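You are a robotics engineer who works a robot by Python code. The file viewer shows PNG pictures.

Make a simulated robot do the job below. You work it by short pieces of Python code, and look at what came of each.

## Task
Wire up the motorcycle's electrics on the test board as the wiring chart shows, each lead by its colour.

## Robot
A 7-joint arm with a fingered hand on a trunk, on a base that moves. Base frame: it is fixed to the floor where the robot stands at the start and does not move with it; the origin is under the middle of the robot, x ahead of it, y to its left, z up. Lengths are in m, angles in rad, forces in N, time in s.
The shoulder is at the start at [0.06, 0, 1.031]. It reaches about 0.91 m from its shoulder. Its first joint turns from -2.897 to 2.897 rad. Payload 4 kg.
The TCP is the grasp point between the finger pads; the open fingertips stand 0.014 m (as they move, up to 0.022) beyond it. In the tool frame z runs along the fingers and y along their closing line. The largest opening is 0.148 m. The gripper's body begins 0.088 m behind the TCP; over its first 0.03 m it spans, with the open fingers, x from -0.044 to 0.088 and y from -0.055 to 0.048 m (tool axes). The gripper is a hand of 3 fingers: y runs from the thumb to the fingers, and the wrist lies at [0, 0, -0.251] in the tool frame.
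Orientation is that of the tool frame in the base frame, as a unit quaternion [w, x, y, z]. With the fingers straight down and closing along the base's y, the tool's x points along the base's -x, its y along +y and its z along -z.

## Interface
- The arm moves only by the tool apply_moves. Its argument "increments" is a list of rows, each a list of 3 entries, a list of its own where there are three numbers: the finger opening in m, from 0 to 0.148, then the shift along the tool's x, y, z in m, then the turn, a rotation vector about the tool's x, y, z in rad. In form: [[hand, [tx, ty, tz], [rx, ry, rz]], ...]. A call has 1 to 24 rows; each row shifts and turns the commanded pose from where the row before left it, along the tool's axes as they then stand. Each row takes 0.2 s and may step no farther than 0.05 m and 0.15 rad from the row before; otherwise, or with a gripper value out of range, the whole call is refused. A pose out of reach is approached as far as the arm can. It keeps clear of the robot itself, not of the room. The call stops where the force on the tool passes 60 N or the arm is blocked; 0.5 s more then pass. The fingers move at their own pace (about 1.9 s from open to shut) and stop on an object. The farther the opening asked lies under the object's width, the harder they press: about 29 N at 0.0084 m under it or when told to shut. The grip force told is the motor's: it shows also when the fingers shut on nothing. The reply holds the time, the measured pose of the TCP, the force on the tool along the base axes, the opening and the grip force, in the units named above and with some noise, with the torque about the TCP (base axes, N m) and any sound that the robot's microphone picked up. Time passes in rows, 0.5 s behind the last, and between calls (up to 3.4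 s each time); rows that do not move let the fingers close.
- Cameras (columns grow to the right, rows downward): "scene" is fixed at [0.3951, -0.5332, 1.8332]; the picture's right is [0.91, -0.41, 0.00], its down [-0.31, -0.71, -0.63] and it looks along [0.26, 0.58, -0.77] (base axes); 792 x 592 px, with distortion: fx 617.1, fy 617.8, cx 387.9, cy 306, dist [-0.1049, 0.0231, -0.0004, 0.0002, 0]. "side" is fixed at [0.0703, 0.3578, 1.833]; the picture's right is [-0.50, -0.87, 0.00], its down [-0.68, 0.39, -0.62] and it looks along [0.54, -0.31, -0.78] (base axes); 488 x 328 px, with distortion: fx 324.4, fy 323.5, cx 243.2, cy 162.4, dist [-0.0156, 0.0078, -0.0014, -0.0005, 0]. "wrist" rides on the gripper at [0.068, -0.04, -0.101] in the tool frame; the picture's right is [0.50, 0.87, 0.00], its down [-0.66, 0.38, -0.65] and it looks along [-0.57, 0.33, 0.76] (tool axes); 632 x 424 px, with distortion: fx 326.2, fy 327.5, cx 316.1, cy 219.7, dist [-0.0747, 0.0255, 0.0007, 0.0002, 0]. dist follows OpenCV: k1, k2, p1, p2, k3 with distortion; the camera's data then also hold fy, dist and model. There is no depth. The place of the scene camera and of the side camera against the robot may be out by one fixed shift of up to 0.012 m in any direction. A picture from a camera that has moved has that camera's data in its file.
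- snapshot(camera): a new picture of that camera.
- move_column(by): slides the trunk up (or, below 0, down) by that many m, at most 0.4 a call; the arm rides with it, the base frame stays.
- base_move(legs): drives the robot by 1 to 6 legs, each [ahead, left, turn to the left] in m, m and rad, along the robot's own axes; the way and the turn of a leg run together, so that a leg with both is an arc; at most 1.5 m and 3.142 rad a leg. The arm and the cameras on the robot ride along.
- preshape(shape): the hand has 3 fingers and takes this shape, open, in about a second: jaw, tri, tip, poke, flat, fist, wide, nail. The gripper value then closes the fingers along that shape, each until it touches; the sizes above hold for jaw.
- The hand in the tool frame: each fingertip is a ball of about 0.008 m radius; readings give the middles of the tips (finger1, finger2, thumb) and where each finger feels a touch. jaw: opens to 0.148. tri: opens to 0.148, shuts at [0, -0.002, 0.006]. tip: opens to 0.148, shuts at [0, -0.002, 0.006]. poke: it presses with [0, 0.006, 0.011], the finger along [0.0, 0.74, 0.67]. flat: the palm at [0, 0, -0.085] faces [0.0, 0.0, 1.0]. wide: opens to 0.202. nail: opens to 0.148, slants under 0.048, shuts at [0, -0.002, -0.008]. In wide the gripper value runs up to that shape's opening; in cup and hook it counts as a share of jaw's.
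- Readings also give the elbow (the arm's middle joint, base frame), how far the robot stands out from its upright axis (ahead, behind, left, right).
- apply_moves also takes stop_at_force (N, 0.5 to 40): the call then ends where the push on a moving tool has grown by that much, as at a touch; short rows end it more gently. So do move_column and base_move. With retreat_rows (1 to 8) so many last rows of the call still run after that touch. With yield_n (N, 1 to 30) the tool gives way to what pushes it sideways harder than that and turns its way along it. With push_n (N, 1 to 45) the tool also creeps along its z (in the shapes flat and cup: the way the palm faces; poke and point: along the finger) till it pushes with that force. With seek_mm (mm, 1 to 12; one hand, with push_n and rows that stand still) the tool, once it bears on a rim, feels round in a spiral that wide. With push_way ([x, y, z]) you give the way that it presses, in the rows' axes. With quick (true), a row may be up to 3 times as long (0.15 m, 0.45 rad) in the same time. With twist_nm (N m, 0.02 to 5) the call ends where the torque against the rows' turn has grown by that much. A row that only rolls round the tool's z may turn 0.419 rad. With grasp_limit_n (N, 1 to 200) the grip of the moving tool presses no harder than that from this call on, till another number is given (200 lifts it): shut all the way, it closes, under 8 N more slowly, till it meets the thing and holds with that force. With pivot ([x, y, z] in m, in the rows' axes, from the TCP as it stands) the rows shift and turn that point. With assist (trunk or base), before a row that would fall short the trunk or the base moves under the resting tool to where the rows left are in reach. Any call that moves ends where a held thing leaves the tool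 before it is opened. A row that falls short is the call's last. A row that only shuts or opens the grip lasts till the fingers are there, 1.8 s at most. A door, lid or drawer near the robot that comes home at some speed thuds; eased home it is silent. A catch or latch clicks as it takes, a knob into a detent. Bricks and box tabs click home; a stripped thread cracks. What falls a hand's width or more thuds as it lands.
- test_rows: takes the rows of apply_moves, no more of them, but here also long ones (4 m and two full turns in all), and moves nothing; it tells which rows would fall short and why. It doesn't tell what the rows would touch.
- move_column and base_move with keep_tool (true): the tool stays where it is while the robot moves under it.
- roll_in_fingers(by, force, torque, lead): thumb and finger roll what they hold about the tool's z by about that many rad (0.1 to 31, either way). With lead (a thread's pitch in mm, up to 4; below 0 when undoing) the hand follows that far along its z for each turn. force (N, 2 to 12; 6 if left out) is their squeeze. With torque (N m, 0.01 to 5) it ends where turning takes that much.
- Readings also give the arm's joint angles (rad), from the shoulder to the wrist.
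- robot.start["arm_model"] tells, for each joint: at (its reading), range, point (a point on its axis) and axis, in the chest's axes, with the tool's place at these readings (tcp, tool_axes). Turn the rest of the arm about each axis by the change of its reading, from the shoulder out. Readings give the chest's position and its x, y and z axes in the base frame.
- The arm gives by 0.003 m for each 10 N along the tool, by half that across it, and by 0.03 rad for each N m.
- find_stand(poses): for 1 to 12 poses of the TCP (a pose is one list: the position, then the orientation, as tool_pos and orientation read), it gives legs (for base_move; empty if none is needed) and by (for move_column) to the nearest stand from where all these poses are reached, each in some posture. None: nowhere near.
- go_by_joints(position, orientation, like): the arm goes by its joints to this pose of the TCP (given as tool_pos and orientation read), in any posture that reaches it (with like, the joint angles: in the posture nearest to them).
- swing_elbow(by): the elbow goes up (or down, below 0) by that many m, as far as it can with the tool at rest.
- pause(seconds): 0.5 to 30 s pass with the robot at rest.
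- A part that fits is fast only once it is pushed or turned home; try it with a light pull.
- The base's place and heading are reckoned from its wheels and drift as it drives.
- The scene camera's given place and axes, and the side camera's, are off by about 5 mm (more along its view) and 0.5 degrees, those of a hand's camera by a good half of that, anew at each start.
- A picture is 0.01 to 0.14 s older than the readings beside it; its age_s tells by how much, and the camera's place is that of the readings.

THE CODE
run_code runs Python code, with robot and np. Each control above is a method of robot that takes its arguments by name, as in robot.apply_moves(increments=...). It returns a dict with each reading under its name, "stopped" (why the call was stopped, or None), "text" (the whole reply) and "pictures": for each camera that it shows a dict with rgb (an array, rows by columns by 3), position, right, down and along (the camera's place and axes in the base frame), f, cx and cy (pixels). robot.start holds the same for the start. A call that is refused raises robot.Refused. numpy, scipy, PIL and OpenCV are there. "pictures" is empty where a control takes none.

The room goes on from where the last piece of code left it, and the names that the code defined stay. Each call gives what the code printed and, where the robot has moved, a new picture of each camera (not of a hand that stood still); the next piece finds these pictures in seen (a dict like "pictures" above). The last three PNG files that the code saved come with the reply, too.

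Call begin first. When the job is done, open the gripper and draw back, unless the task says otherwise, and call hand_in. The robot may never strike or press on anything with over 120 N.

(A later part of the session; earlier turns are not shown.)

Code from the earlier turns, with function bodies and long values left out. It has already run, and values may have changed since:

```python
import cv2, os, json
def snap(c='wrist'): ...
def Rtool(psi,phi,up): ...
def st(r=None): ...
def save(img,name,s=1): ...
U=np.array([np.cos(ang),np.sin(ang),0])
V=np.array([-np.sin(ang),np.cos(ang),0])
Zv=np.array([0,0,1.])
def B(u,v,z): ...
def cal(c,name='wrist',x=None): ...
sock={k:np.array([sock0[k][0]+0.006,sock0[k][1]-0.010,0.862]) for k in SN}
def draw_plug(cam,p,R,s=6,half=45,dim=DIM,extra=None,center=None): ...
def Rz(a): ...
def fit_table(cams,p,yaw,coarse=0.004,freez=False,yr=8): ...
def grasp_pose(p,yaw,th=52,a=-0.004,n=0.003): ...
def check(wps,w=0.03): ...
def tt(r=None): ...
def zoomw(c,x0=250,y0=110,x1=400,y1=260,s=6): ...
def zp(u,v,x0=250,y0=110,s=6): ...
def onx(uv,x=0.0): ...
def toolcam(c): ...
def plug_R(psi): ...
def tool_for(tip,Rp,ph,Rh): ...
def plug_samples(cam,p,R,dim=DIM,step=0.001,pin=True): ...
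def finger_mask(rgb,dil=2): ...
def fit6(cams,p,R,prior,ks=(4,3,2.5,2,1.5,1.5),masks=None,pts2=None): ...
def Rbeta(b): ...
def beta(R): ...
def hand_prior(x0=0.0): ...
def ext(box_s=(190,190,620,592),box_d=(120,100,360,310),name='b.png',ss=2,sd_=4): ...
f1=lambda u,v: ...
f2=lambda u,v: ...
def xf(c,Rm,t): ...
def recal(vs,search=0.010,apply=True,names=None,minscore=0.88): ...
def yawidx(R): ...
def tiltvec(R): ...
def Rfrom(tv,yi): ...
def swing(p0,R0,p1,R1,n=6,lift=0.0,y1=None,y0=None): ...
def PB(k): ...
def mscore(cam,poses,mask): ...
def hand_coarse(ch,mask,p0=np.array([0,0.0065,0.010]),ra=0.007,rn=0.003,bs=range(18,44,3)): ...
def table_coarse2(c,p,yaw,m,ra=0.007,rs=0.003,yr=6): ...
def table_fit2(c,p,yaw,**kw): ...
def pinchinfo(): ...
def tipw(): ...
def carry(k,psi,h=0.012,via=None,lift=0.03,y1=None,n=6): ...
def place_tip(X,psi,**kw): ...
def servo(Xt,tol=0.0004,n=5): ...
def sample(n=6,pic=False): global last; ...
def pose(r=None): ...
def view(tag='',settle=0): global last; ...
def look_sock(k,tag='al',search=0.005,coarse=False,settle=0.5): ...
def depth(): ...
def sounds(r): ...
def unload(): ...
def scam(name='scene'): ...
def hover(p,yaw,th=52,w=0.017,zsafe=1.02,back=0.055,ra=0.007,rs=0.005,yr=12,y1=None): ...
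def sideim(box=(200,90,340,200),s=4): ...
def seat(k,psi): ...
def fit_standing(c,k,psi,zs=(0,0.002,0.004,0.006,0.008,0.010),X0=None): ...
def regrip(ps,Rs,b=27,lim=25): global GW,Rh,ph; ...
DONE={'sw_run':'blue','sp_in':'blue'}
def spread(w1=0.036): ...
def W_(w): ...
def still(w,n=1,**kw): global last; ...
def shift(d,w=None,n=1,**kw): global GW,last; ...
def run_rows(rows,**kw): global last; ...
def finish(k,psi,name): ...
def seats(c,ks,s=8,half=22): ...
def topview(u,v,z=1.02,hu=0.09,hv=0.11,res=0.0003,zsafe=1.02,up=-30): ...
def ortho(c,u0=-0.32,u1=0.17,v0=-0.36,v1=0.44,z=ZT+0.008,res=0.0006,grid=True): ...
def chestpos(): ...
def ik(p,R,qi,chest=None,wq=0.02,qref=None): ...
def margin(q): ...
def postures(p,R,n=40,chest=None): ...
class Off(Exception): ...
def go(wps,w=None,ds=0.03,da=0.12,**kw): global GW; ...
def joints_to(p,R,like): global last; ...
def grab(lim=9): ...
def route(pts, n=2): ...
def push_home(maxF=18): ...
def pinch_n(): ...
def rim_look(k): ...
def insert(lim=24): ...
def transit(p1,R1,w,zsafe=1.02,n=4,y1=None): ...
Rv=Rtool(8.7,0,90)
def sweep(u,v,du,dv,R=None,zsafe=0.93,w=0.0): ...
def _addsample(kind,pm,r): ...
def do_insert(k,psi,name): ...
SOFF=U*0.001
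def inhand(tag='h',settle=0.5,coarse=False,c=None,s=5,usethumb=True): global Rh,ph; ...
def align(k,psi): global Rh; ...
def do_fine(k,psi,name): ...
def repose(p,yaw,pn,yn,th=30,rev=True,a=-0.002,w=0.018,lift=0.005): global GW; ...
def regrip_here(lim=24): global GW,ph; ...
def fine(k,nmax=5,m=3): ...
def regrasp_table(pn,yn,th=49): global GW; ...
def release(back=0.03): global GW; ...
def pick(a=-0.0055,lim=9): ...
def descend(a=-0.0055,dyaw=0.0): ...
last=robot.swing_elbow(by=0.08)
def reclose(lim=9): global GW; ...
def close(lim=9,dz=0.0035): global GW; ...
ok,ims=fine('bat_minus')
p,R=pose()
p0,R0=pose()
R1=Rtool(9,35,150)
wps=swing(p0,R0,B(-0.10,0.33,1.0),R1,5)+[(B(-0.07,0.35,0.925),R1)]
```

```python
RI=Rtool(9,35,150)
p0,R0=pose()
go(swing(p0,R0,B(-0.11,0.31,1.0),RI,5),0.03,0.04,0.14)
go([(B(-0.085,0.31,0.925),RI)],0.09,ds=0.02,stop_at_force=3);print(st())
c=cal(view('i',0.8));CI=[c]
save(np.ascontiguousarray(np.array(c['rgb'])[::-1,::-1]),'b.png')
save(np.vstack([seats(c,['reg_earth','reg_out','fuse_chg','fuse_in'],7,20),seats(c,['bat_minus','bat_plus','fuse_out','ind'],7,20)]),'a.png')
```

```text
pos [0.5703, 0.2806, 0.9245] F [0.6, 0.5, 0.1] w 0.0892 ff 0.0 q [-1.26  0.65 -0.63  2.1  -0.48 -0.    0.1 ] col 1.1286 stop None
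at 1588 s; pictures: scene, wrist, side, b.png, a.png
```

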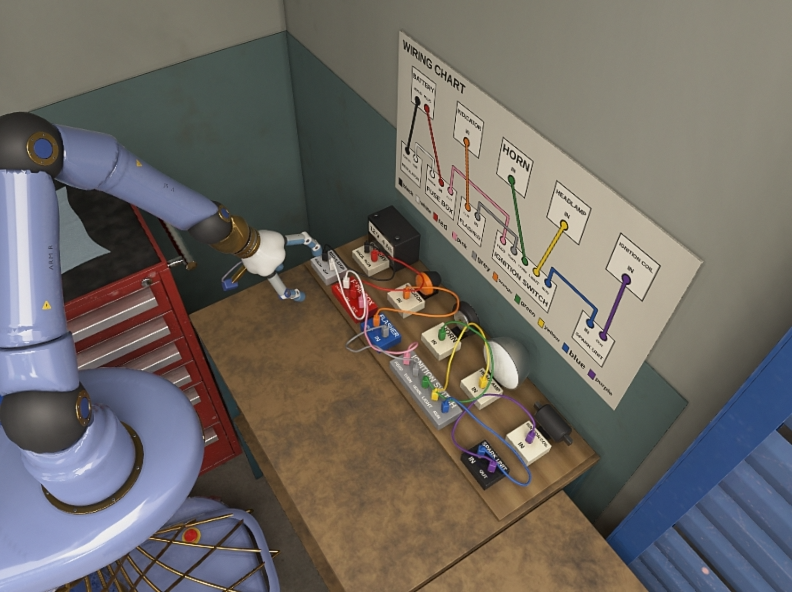

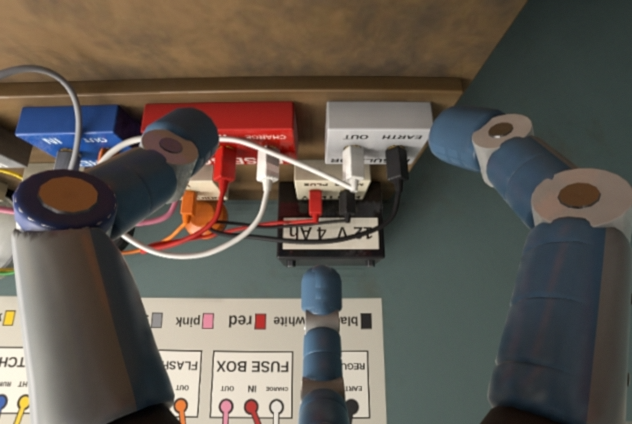

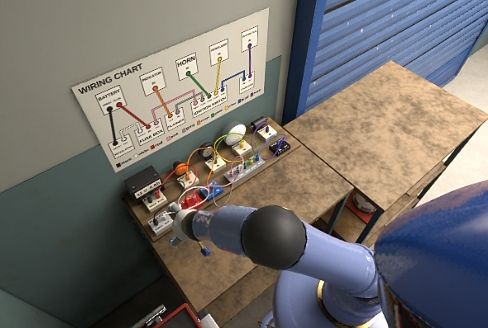

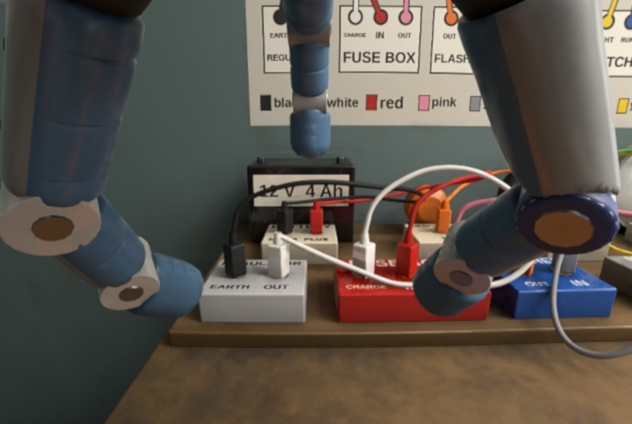

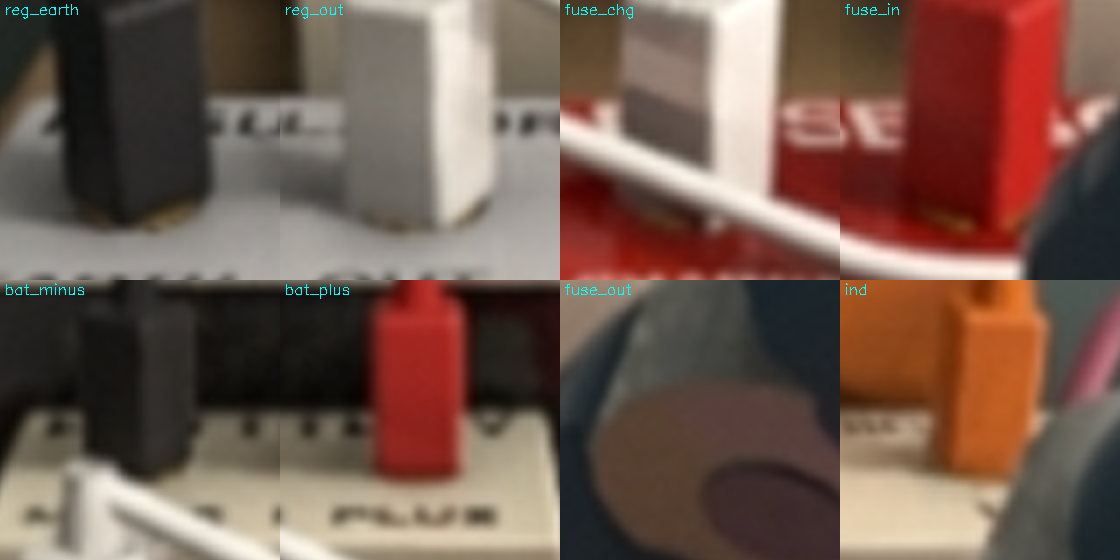

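```python
RI2=Rtool(9,27,150)
views=[(-0.135,0.17,['fuse_out','fl_out','fl_in','ind']),(-0.125,0.01,['sw_feed','sw_turn','sw_horn','horn']),(-0.10,-0.06,['sw_horn','sw_light','sw_run','head']),(-0.075,-0.20,['sp_in','sp_out','coil','sw_run'])]
wps=[(B(-0.135,0.31,0.915),RI2)]+[(B(u,v,0.905),RI2) for u,v,_ in views]
t=check(wps,0.08);print(t)
if t.startswith('every'):
    go(wps[:1],0.08,ds=0.02,stop_at_force=3);rows=[];full=[]
    for u,v,ks in views:
        go([(B(u,v,0.905),RI2)],0.08,ds=0.025,stop_at_force=3);print(st())
        if last['stopped']: break
        c=cal(view('i',0.8));CI.append(c);rows.append(seats(c,ks,7,19));full.append(np.array(c['rgb'])[::-1,::-1])
    save(np.vstack(rows),'a.png')
    if len(full)==4: save(np.vstack([np.hstack(full[:2]),np.hstack(full[2:])]),'b.png')
```

```text
every row is in reach
fingertips at the last pose, as now bent (base frame): [[0.63, -0.179, 0.888], [0.707, -0.213, 0.924], [0.645, -0.269, 0.888]]
pos [0.5431, 0.1345, 0.9029] F [-0.5, -0.5, 0.2] w 0.0796 ff 0.1 q [-0.84  0.49 -0.5   2.37 -0.66 -0.16 -0.09] col 1.1286 stop None
pos [0.5769, -0.019, 0.9035] F [-0.6, 0.2, -0.5] w 0.0796 ff 0.0 q [-0.18  0.47 -0.32  2.33 -1.16 -0.27 -0.07] col 1.1283 stop None
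pos [0.6105, -0.0871, 0.9056] F [-0.1, 0.7, -0.7] w 0.0796 ff 0.1 q [ 0.02  0.54 -0.3   2.16 -1.61 -0.33  0.24] col 1.1284 stop None
pos [0.6578, -0.2201, 0.9054] F [-0.3, -0.5, -0.5] w 0.0796 ff 0.0 q [ 0.18  0.75 -0.45  1.8  -1.9  -0.6   0.43] col 1.1283 stop None
at 1616 s; pictures: scene, wrist, side, a.png, b.png
```

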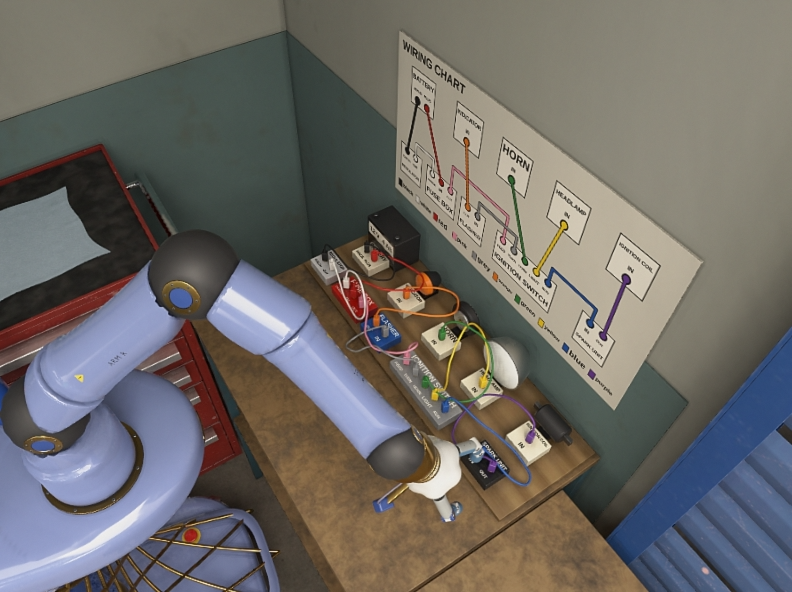

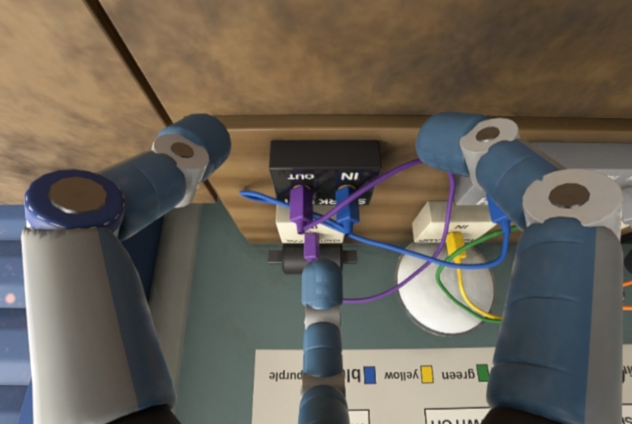

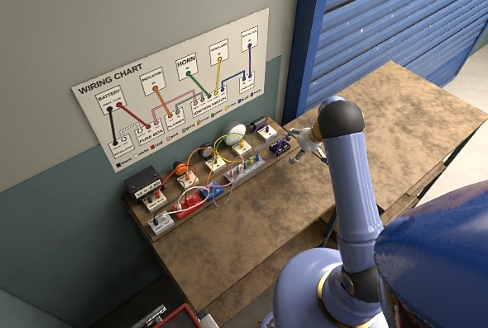

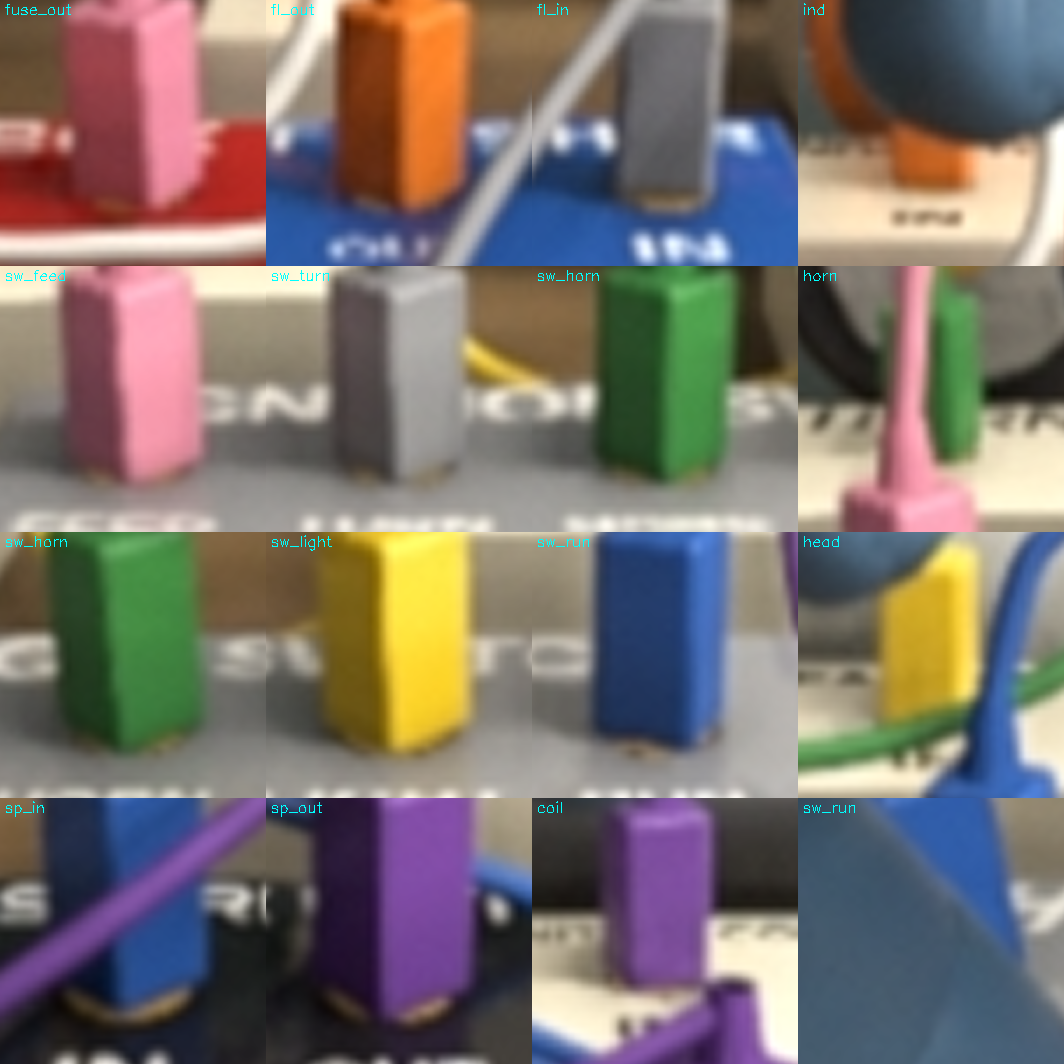

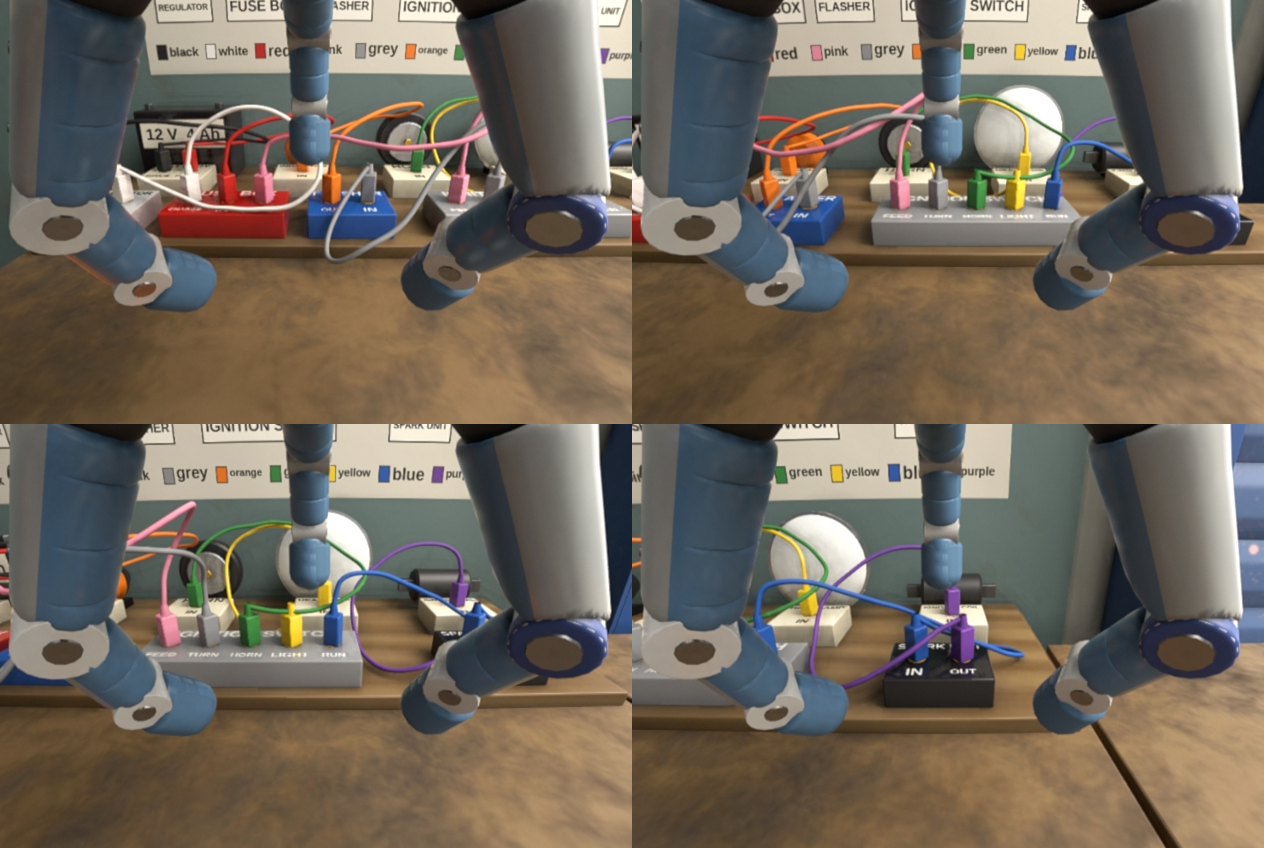

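```python
print(yawidx(Rv),Rv)
RP=Rtool(9,0,150);print(yawidx(RP))
p,R=pose()
tgt=sock['sp_in']+SOFF+Zv*0.033
wps=[(p+Zv*0.07-U*0.01,R)]+swing(p+Zv*0.07-U*0.01,R,tgt+Zv*0.10,RP,3)+[(tgt+Zv*0.04,RP)]
t=check(wps+[(tgt+Zv*0.008,RP)],0.0);print(t)
if t.startswith('every'):
    go(wps[:1],0.05,ds=0.03);still(0.0,6,grasp_limit_n=25);go(wps[1:-1],0.0,0.03,0.12);go(wps[-1:],0.0,ds=0.012,stop_at_force=3);print(st(),tt())
    c=cal(view('p',0.6))
    save(draw_plug(c,sock['sp_in']+SOFF+Zv*0.012,plug_R(-36),5,60,center=sock['sp_in']+Zv*0.02),'a.png')
```

```text
98.69999999999999 [[-0.1513  0.9885  0.    ]
 [ 0.9885  0.1513  0.    ]
 [ 0.      0.     -1.    ]]
159.0
every row is in reach
fingertips at the last pose, as now bent (base frame): [[0.705, -0.154, 0.888], [0.783, -0.184, 0.889], [0.718, -0.236, 0.889]]
pos [0.7373, -0.1925, 0.9259] F [-0.7, -0.3, 0.6] w 0.0000 ff 25.2 q [ 0.02  1.16 -0.74  0.89 -2.44 -1.29  1.34] col 1.1283 stop None tips [[0.005, 0.0037, 0.0065], [-0.0054, 0.0026, 0.0056], [0.0002, -0.0064, 0.0056]] touch None
at 1625 s; pictures: scene, wrist, side, a.png
```

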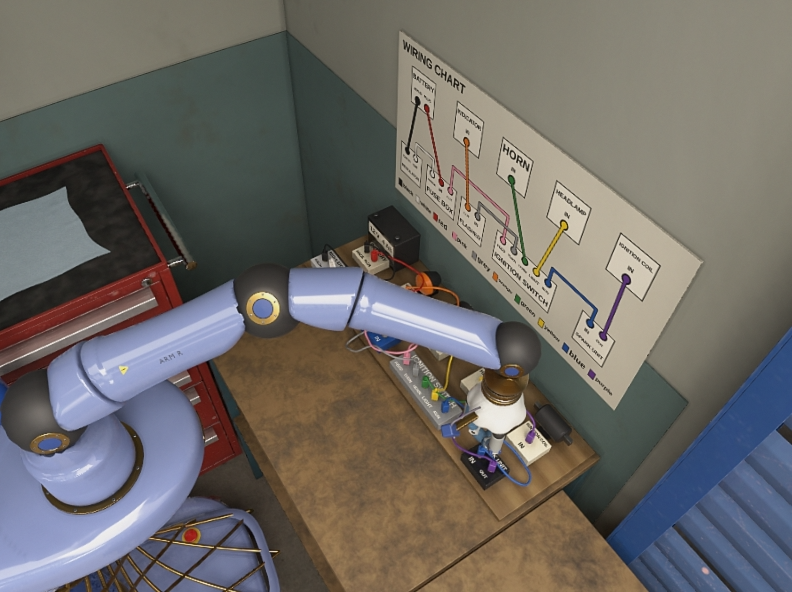

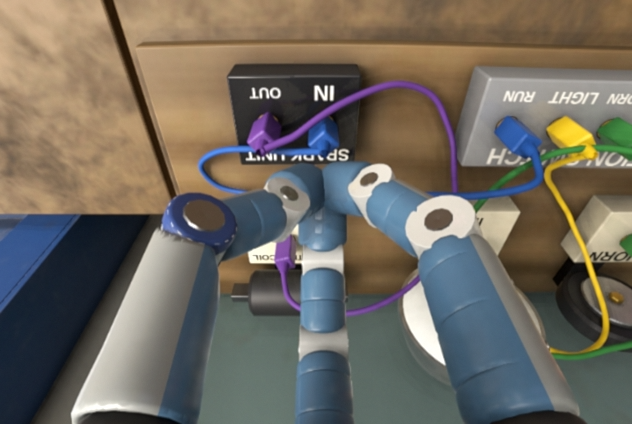

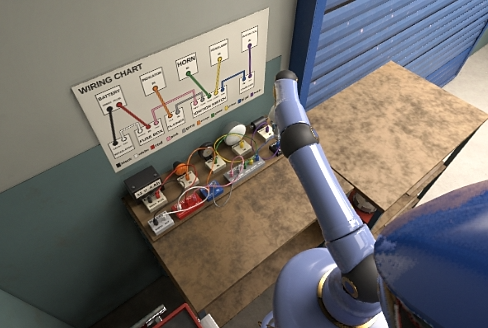

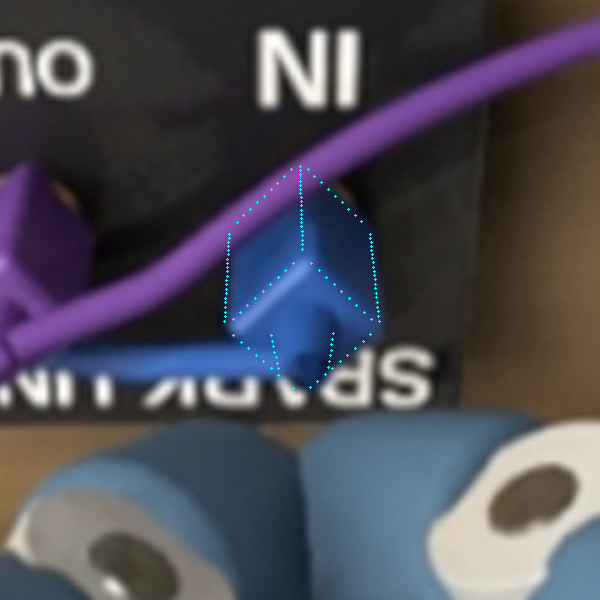

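```python
def press_top(k,Fmax=13):
    p,R=pose();X=sock[k]+SOFF;d=np.r_[(X-p)[:2],0.905-p[2]]
    shift(d,0.0,4,stop_at_force=2.5);print(st())
    if not last['stopped']: shift(-Zv*0.011,0.0,8,stop_at_force=2.2)
    print('touch z %.4f'%pose()[0][2],last['force'],tt())
    for i in range(10):
        F=np.array(last['force'])
        if F[2]>Fmax-1.5 or np.linalg.norm(F[:2])>6 or pose()[0][2]<0.892: break
        shift(-Zv*0.0012+np.r_[F[:2],0]*0.00012,0.0,1);print('  z %.4f'%pose()[0][2],last['force'],sounds(last))
    still(0.0,2);print('hold z %.4f'%pose()[0][2],last['force'],tt(),sounds(last))
    shift(Zv*0.008,0.0,4);shift(Zv*0.022,0.0,3);print(last['force'])
press_top('sp_in')
c=cal(view('p',0.6))
save(draw_plug(c,sock['sp_in']+SOFF+Zv*0.012,plug_R(-36),5,60,center=sock['sp_in']+Zv*0.02),'a.png')
```

```text
pos [0.737, -0.1906, 0.9057] F [0.1, 1.4, -0.2] w 0.0000 ff 24.9 q [ 0.01  1.19 -0.74  0.91 -2.42 -1.25  1.34] col 1.1284 stop None
touch z 0.8966 [0.0, 0.8, 1.4] tips [[0.005, 0.0037, 0.0065], [-0.0054, 0.0026, 0.0056], [0.0002, -0.0064, 0.0056]] touch None
  z 0.8956 [0.0, 0.0, 1.9] []
  z 0.8944 [0.1, -0.2, 3.9] []
  z 0.8944 [-0.8, -0.7, 4.9] []
  z 0.8940 [0.2, 0.3, 6.8] []
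  z 0.8928 [-0.2, -0.3, 8.4] []
  z 0.8928 [-0.6, 0.1, 9.1] []
  z 0.8938 [1.1, 1.9, 13.1] []
hold z 0.8935 [1.3, 1.0, 10.6] tips [[0.005, 0.0037, 0.0065], [-0.0054, 0.0026, 0.0056], [0.0002, -0.0064, 0.0056]] touch None []
[-0.2, 0.2, 0.0]
at 1636 s; pictures: scene, wrist, side, a.png
```

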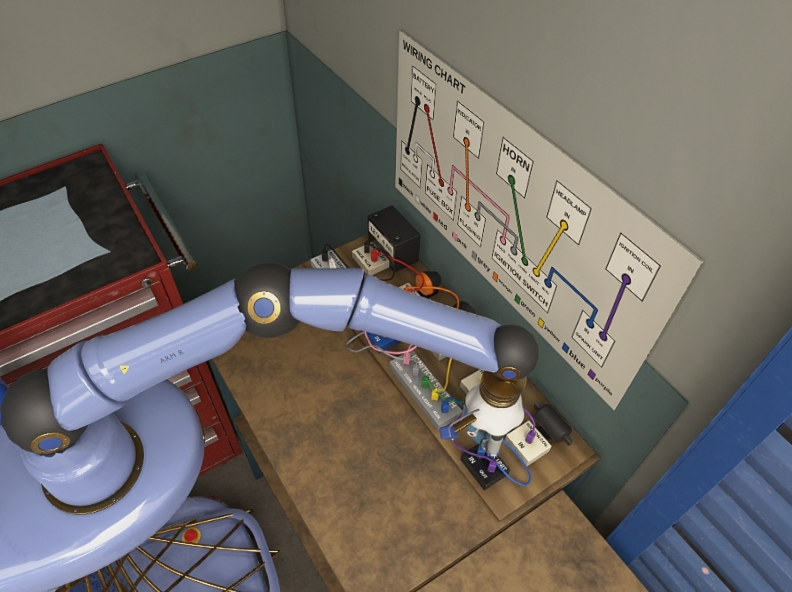

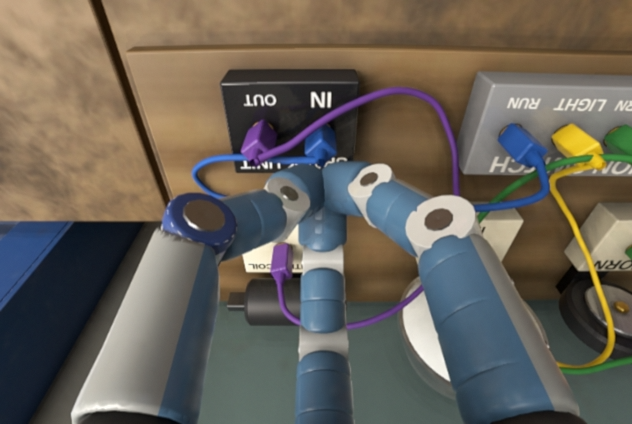

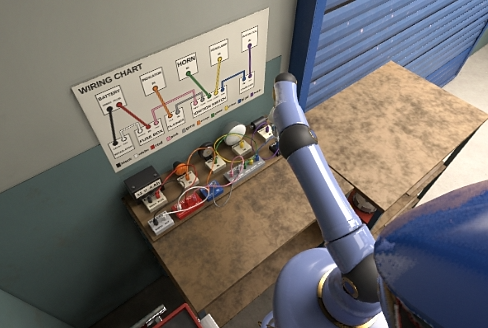

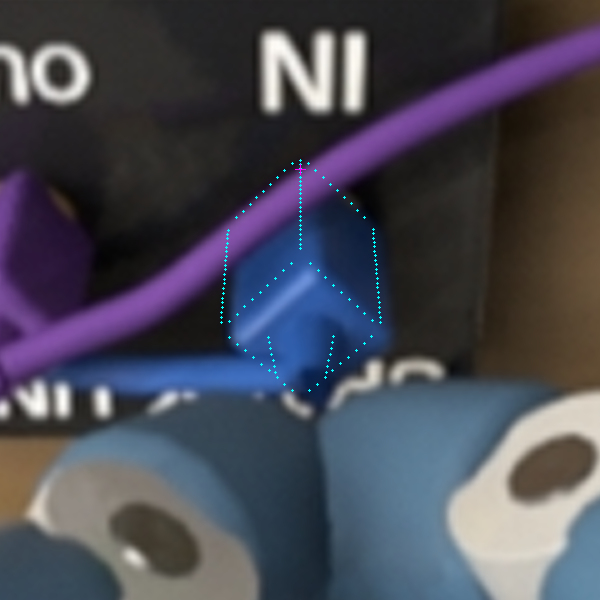

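```python
p,R=pose()
wps=[(p+Zv*0.06,R)]+swing(p+Zv*0.06,R,B(-0.075,-0.20,0.97),RI2,3)
go(wps,0.0,0.03,0.12);go([(B(-0.075,-0.20,0.905),RI2)],0.08,ds=0.02,stop_at_force=3)
c=cal(view('i',0.8));r1=np.hstack([seats(CI[4],['sp_in','sp_out'],7,19),seats(c,['sp_in','sp_out'],7,19)])
go([(B(-0.065,-0.10,0.90),RI2)],0.08,ds=0.02,stop_at_force=3);print(st())
c=cal(view('i',0.8));r2=seats(c,['sw_horn','sw_light','sw_run','head'],7,19)
save(np.vstack([r1,r2]),'a.png')
```

```text
pos [0.6499, -0.1225, 0.8991] F [-1.6, 0.8, 0.1] w 0.0800 ff 0.1 q [ 0.01  0.66 -0.39  1.98 -1.74 -0.44  0.38] col 1.1309 stop None
at 1647 s; pictures: scene, wrist, side, a.png
```

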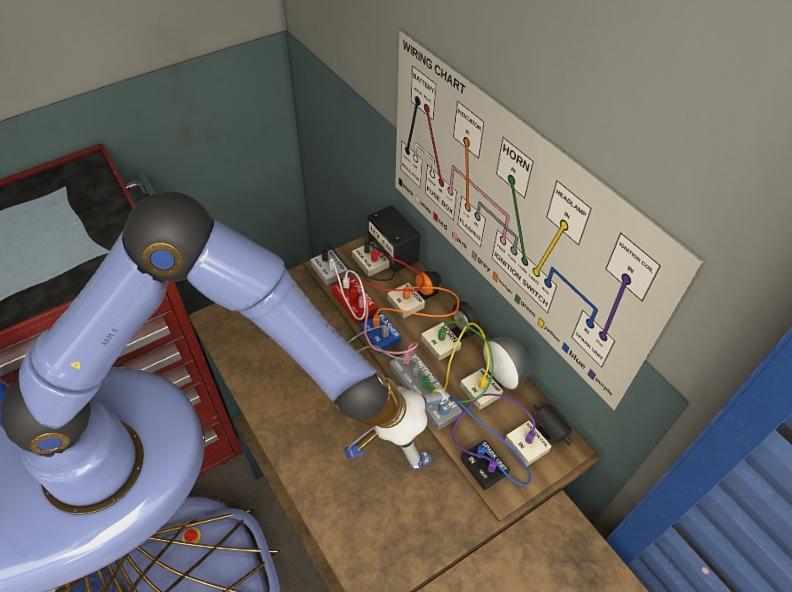

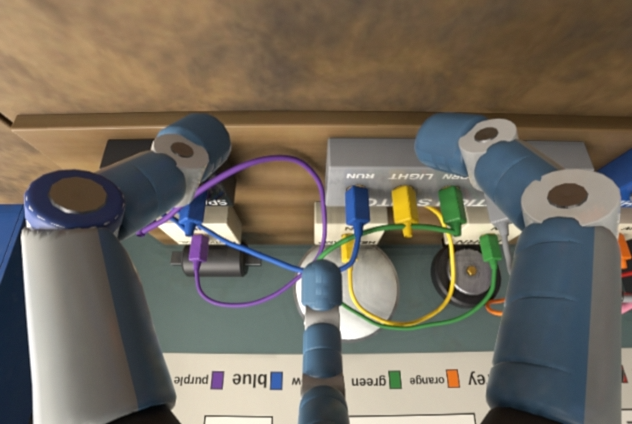

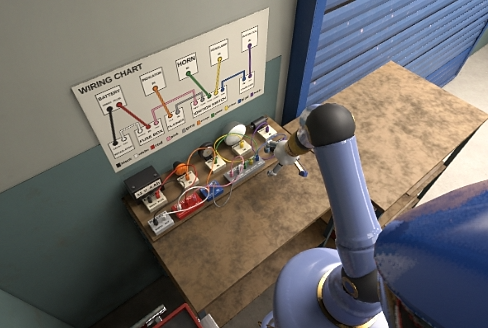

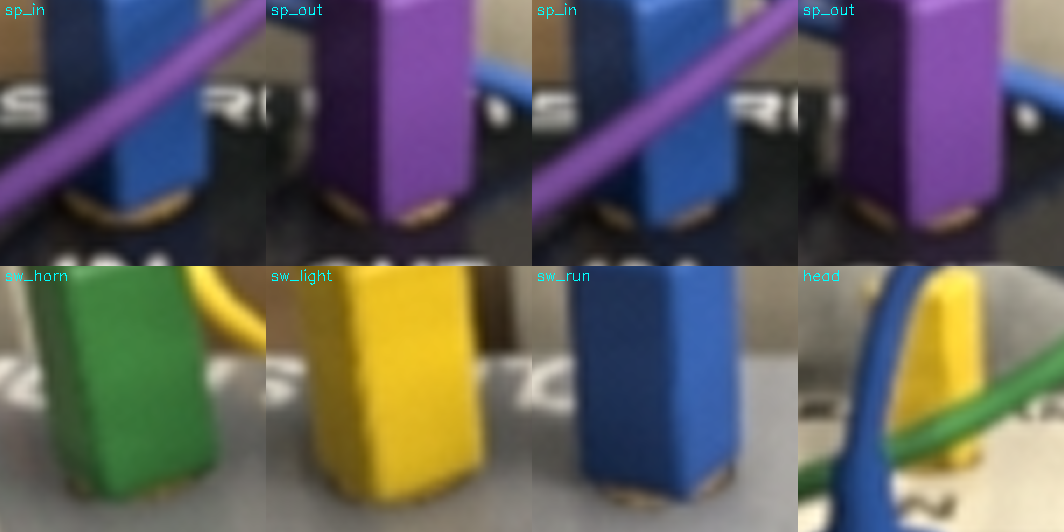

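```python
p,R=pose()
tgt=sock['fl_in']+SOFF+Zv*0.033
w0=[(p-U*0.04+Zv*0.01,R),(p-U*0.05+Zv*0.11,R)]
wps=swing(w0[-1][0],R,tgt+Zv*0.13,RP,4)+[(tgt+Zv*0.055,RP)]
t=check(w0+wps+[(tgt+Zv*0.008,RP)],0.0);print(t)
if t.startswith('every'):
    go(w0,0.05,ds=0.03);still(0.0,6,grasp_limit_n=25);go(wps[:-1],0.0,0.03,0.12);go(wps[-1:],0.0,ds=0.012,stop_at_force=3);print(st(),tt())
    c=cal(view('p',0.6))
    save(draw_plug(c,sock['fl_in']+SOFF+Zv*0.012,plug_R(-5),5,60,center=sock['fl_in']+Zv*0.02),'a.png')
```

```text
every row is in reach
fingertips at the last pose, as now bent (base frame): [[0.661, 0.149, 0.889], [0.738, 0.12, 0.89], [0.673, 0.067, 0.889]]
pos [0.6907, 0.1118, 0.9433] F [-0.1, -0.6, -0.1] w 0.0001 ff 24.5 q [-0.63  0.94 -0.74  1.32 -2.49 -1.12  1.75] col 1.131 stop None tips [[0.0054, 0.0038, 0.0069], [-0.0059, 0.0035, 0.0054], [-0.0002, -0.0036, 0.0062]] touch None
at 1659 s; pictures: scene, wrist, side, a.png
```

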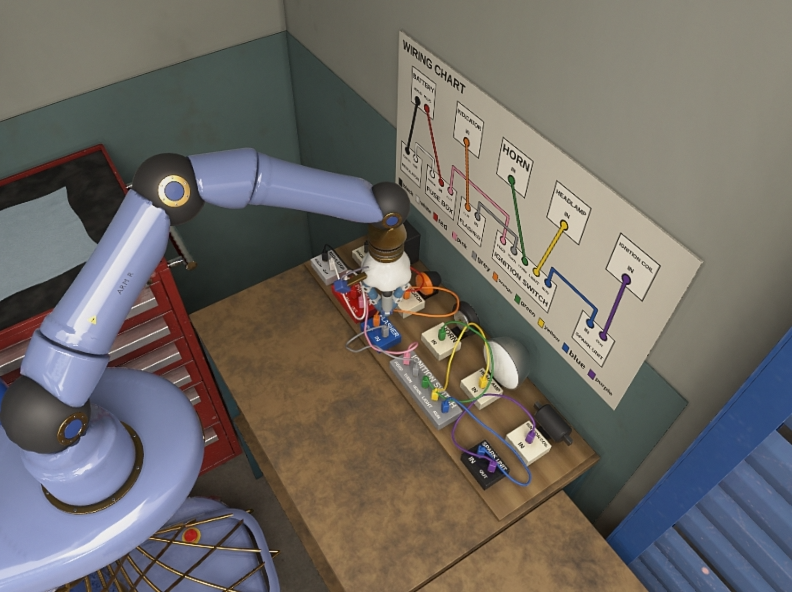

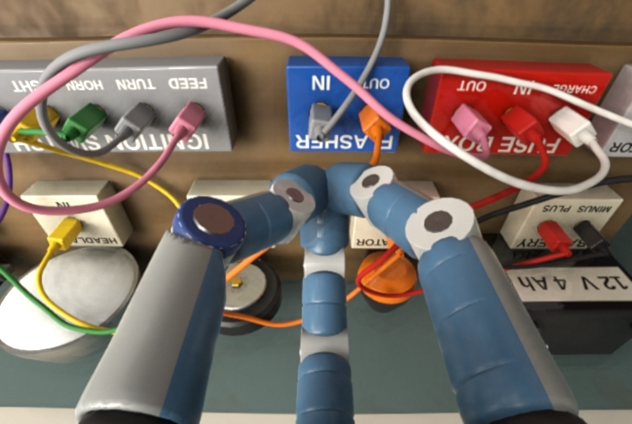

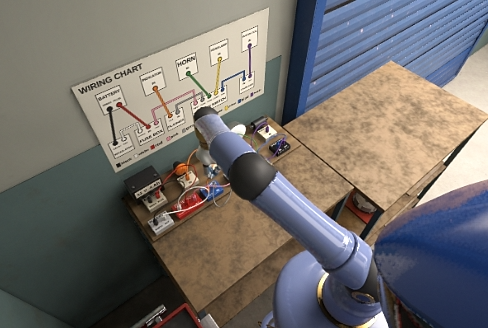

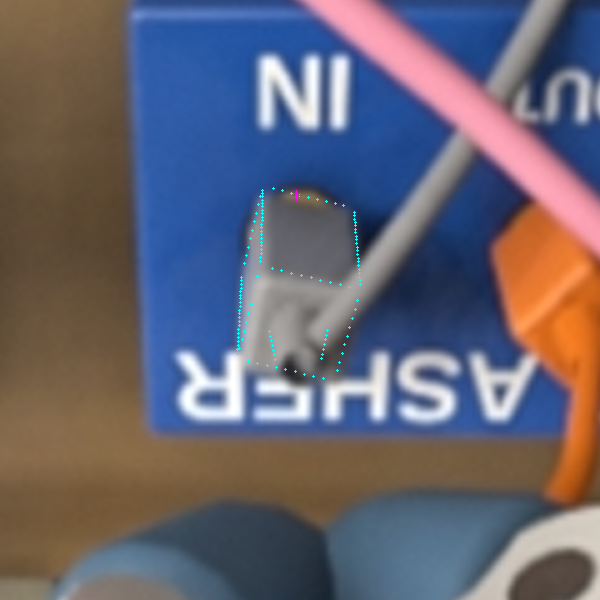

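```python
press_top('fl_in')
shift(Zv*0.02,0.0,3)
c=cal(view('p',0.6))
save(draw_plug(c,sock['fl_in']+SOFF+Zv*0.012,plug_R(-5),5,60,center=sock['fl_in']+Zv*0.02),'a.png')
```

```text
pos [0.6896, 0.1127, 0.9045] F [-0.7, 0.2, 0.4] w 0.0001 ff 25.8 q [-0.62  1.   -0.72  1.34 -2.45 -1.06  1.73] col 1.131 stop None
touch z 0.8962 [-0.2, 0.5, 1.9] tips [[0.0054, 0.0038, 0.0069], [-0.0044, 0.0039, 0.0051], [-0.0002, -0.0036, 0.0062]] touch None
  z 0.8961 [-1.3, -0.3, 2.9] []
  z 0.8956 [-0.2, 0.1, 3.3] []
  z 0.8945 [-0.6, -0.7, 4.8] []
  z 0.8942 [-0.8, 1.3, 8.3] []
  z 0.8932 [-1.5, 1.4, 9.1] []
  z 0.8934 [-1.2, 1.4, 12.2] []
hold z 0.8933 [-0.1, -0.1, 13.0] tips [[0.0054, 0.0038, 0.0069], [-0.0044, 0.0039, 0.0051], [-0.0002, -0.0036, 0.0062]] touch None []
[0.8, 0.4, 0.3]
at 1670 s; pictures: scene, wrist, side, a.png
```

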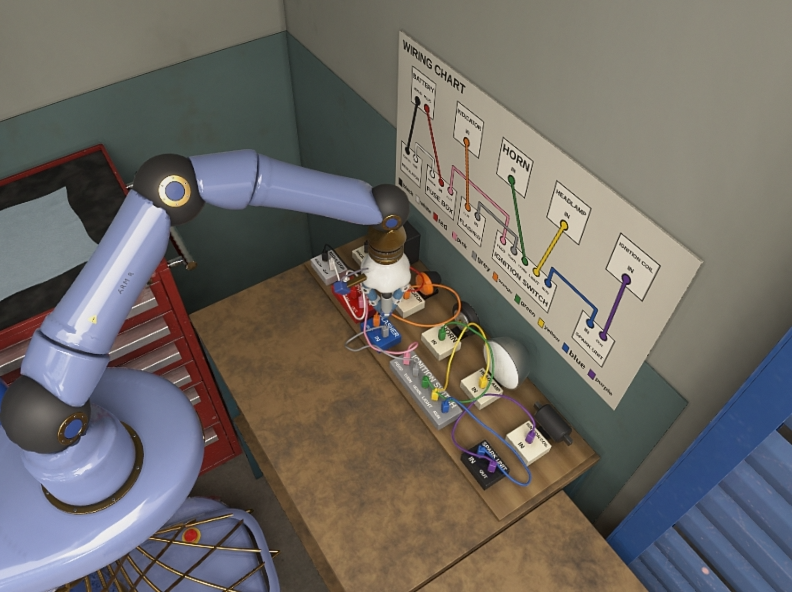

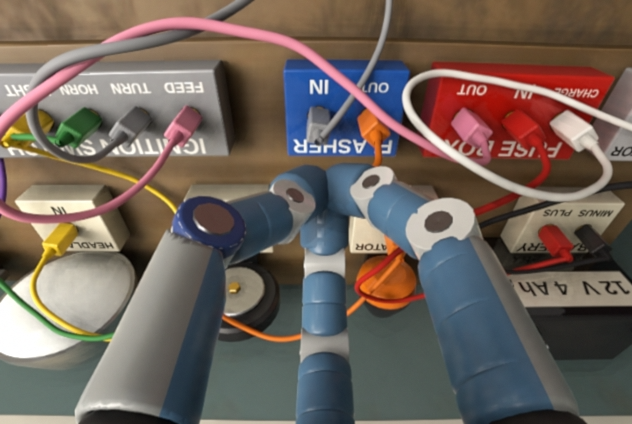

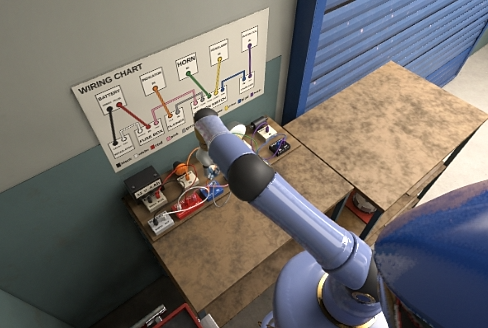

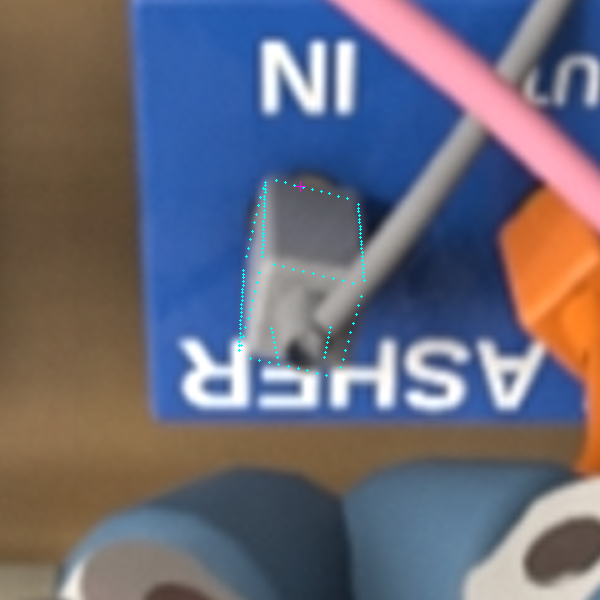

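```python
p,R=pose()
wps=[(p+Zv*0.07,R)]+swing(p+Zv*0.07,R,B(-0.135,0.17,1.0),RI2,3)
print(check(wps+[(B(-0.135,0.17,0.905),RI2)],0.0))
go(wps,0.0,0.03,0.12);go([(B(-0.135,0.17,0.905),RI2)],0.08,ds=0.02,stop_at_force=3)
c=cal(view('i',0.8));r1=np.hstack([seats(CI[1],['fl_in'],7,19),seats(c,['fl_in','fl_out','fuse_out','fuse_in'],7,19)])
save(r1,'a.png')
go([(B(-0.135,0.12,1.0),RI2),(B(-0.12,0.08,1.10),RI2)],0.12,ds=0.03);print(st())
c=cal(view('i',0.8));save(np.ascontiguousarray(cv2.resize(np.array(c['rgb'])[::-1,::-1],None,fx=2,fy=2,interpolation=cv2.INTER_CUBIC)),'b.png')
s=np.array(snap('scene')['rgb']);save(cv2.resize(s[20:530,290:720],None,fx=2.4,fy=2.4,interpolation=cv2.INTER_CUBIC),'c.png')
```

```text
every row is in reach
fingertips at the last pose, as now bent (base frame): [[0.542, 0.142, 0.899], [0.549, 0.138, 0.905], [0.543, 0.132, 0.9]]
pos [0.5705, 0.0486, 1.1008] F [-0.3, -0.2, 0.7] w 0.1191 ff 0.0 q [-1.67  0.3  -1.73  2.16 -2.51 -0.64  1.5 ] col 1.1306 stop None
at 1680 s; pictures: scene, wrist, side, a.png, b.png, c.png
```

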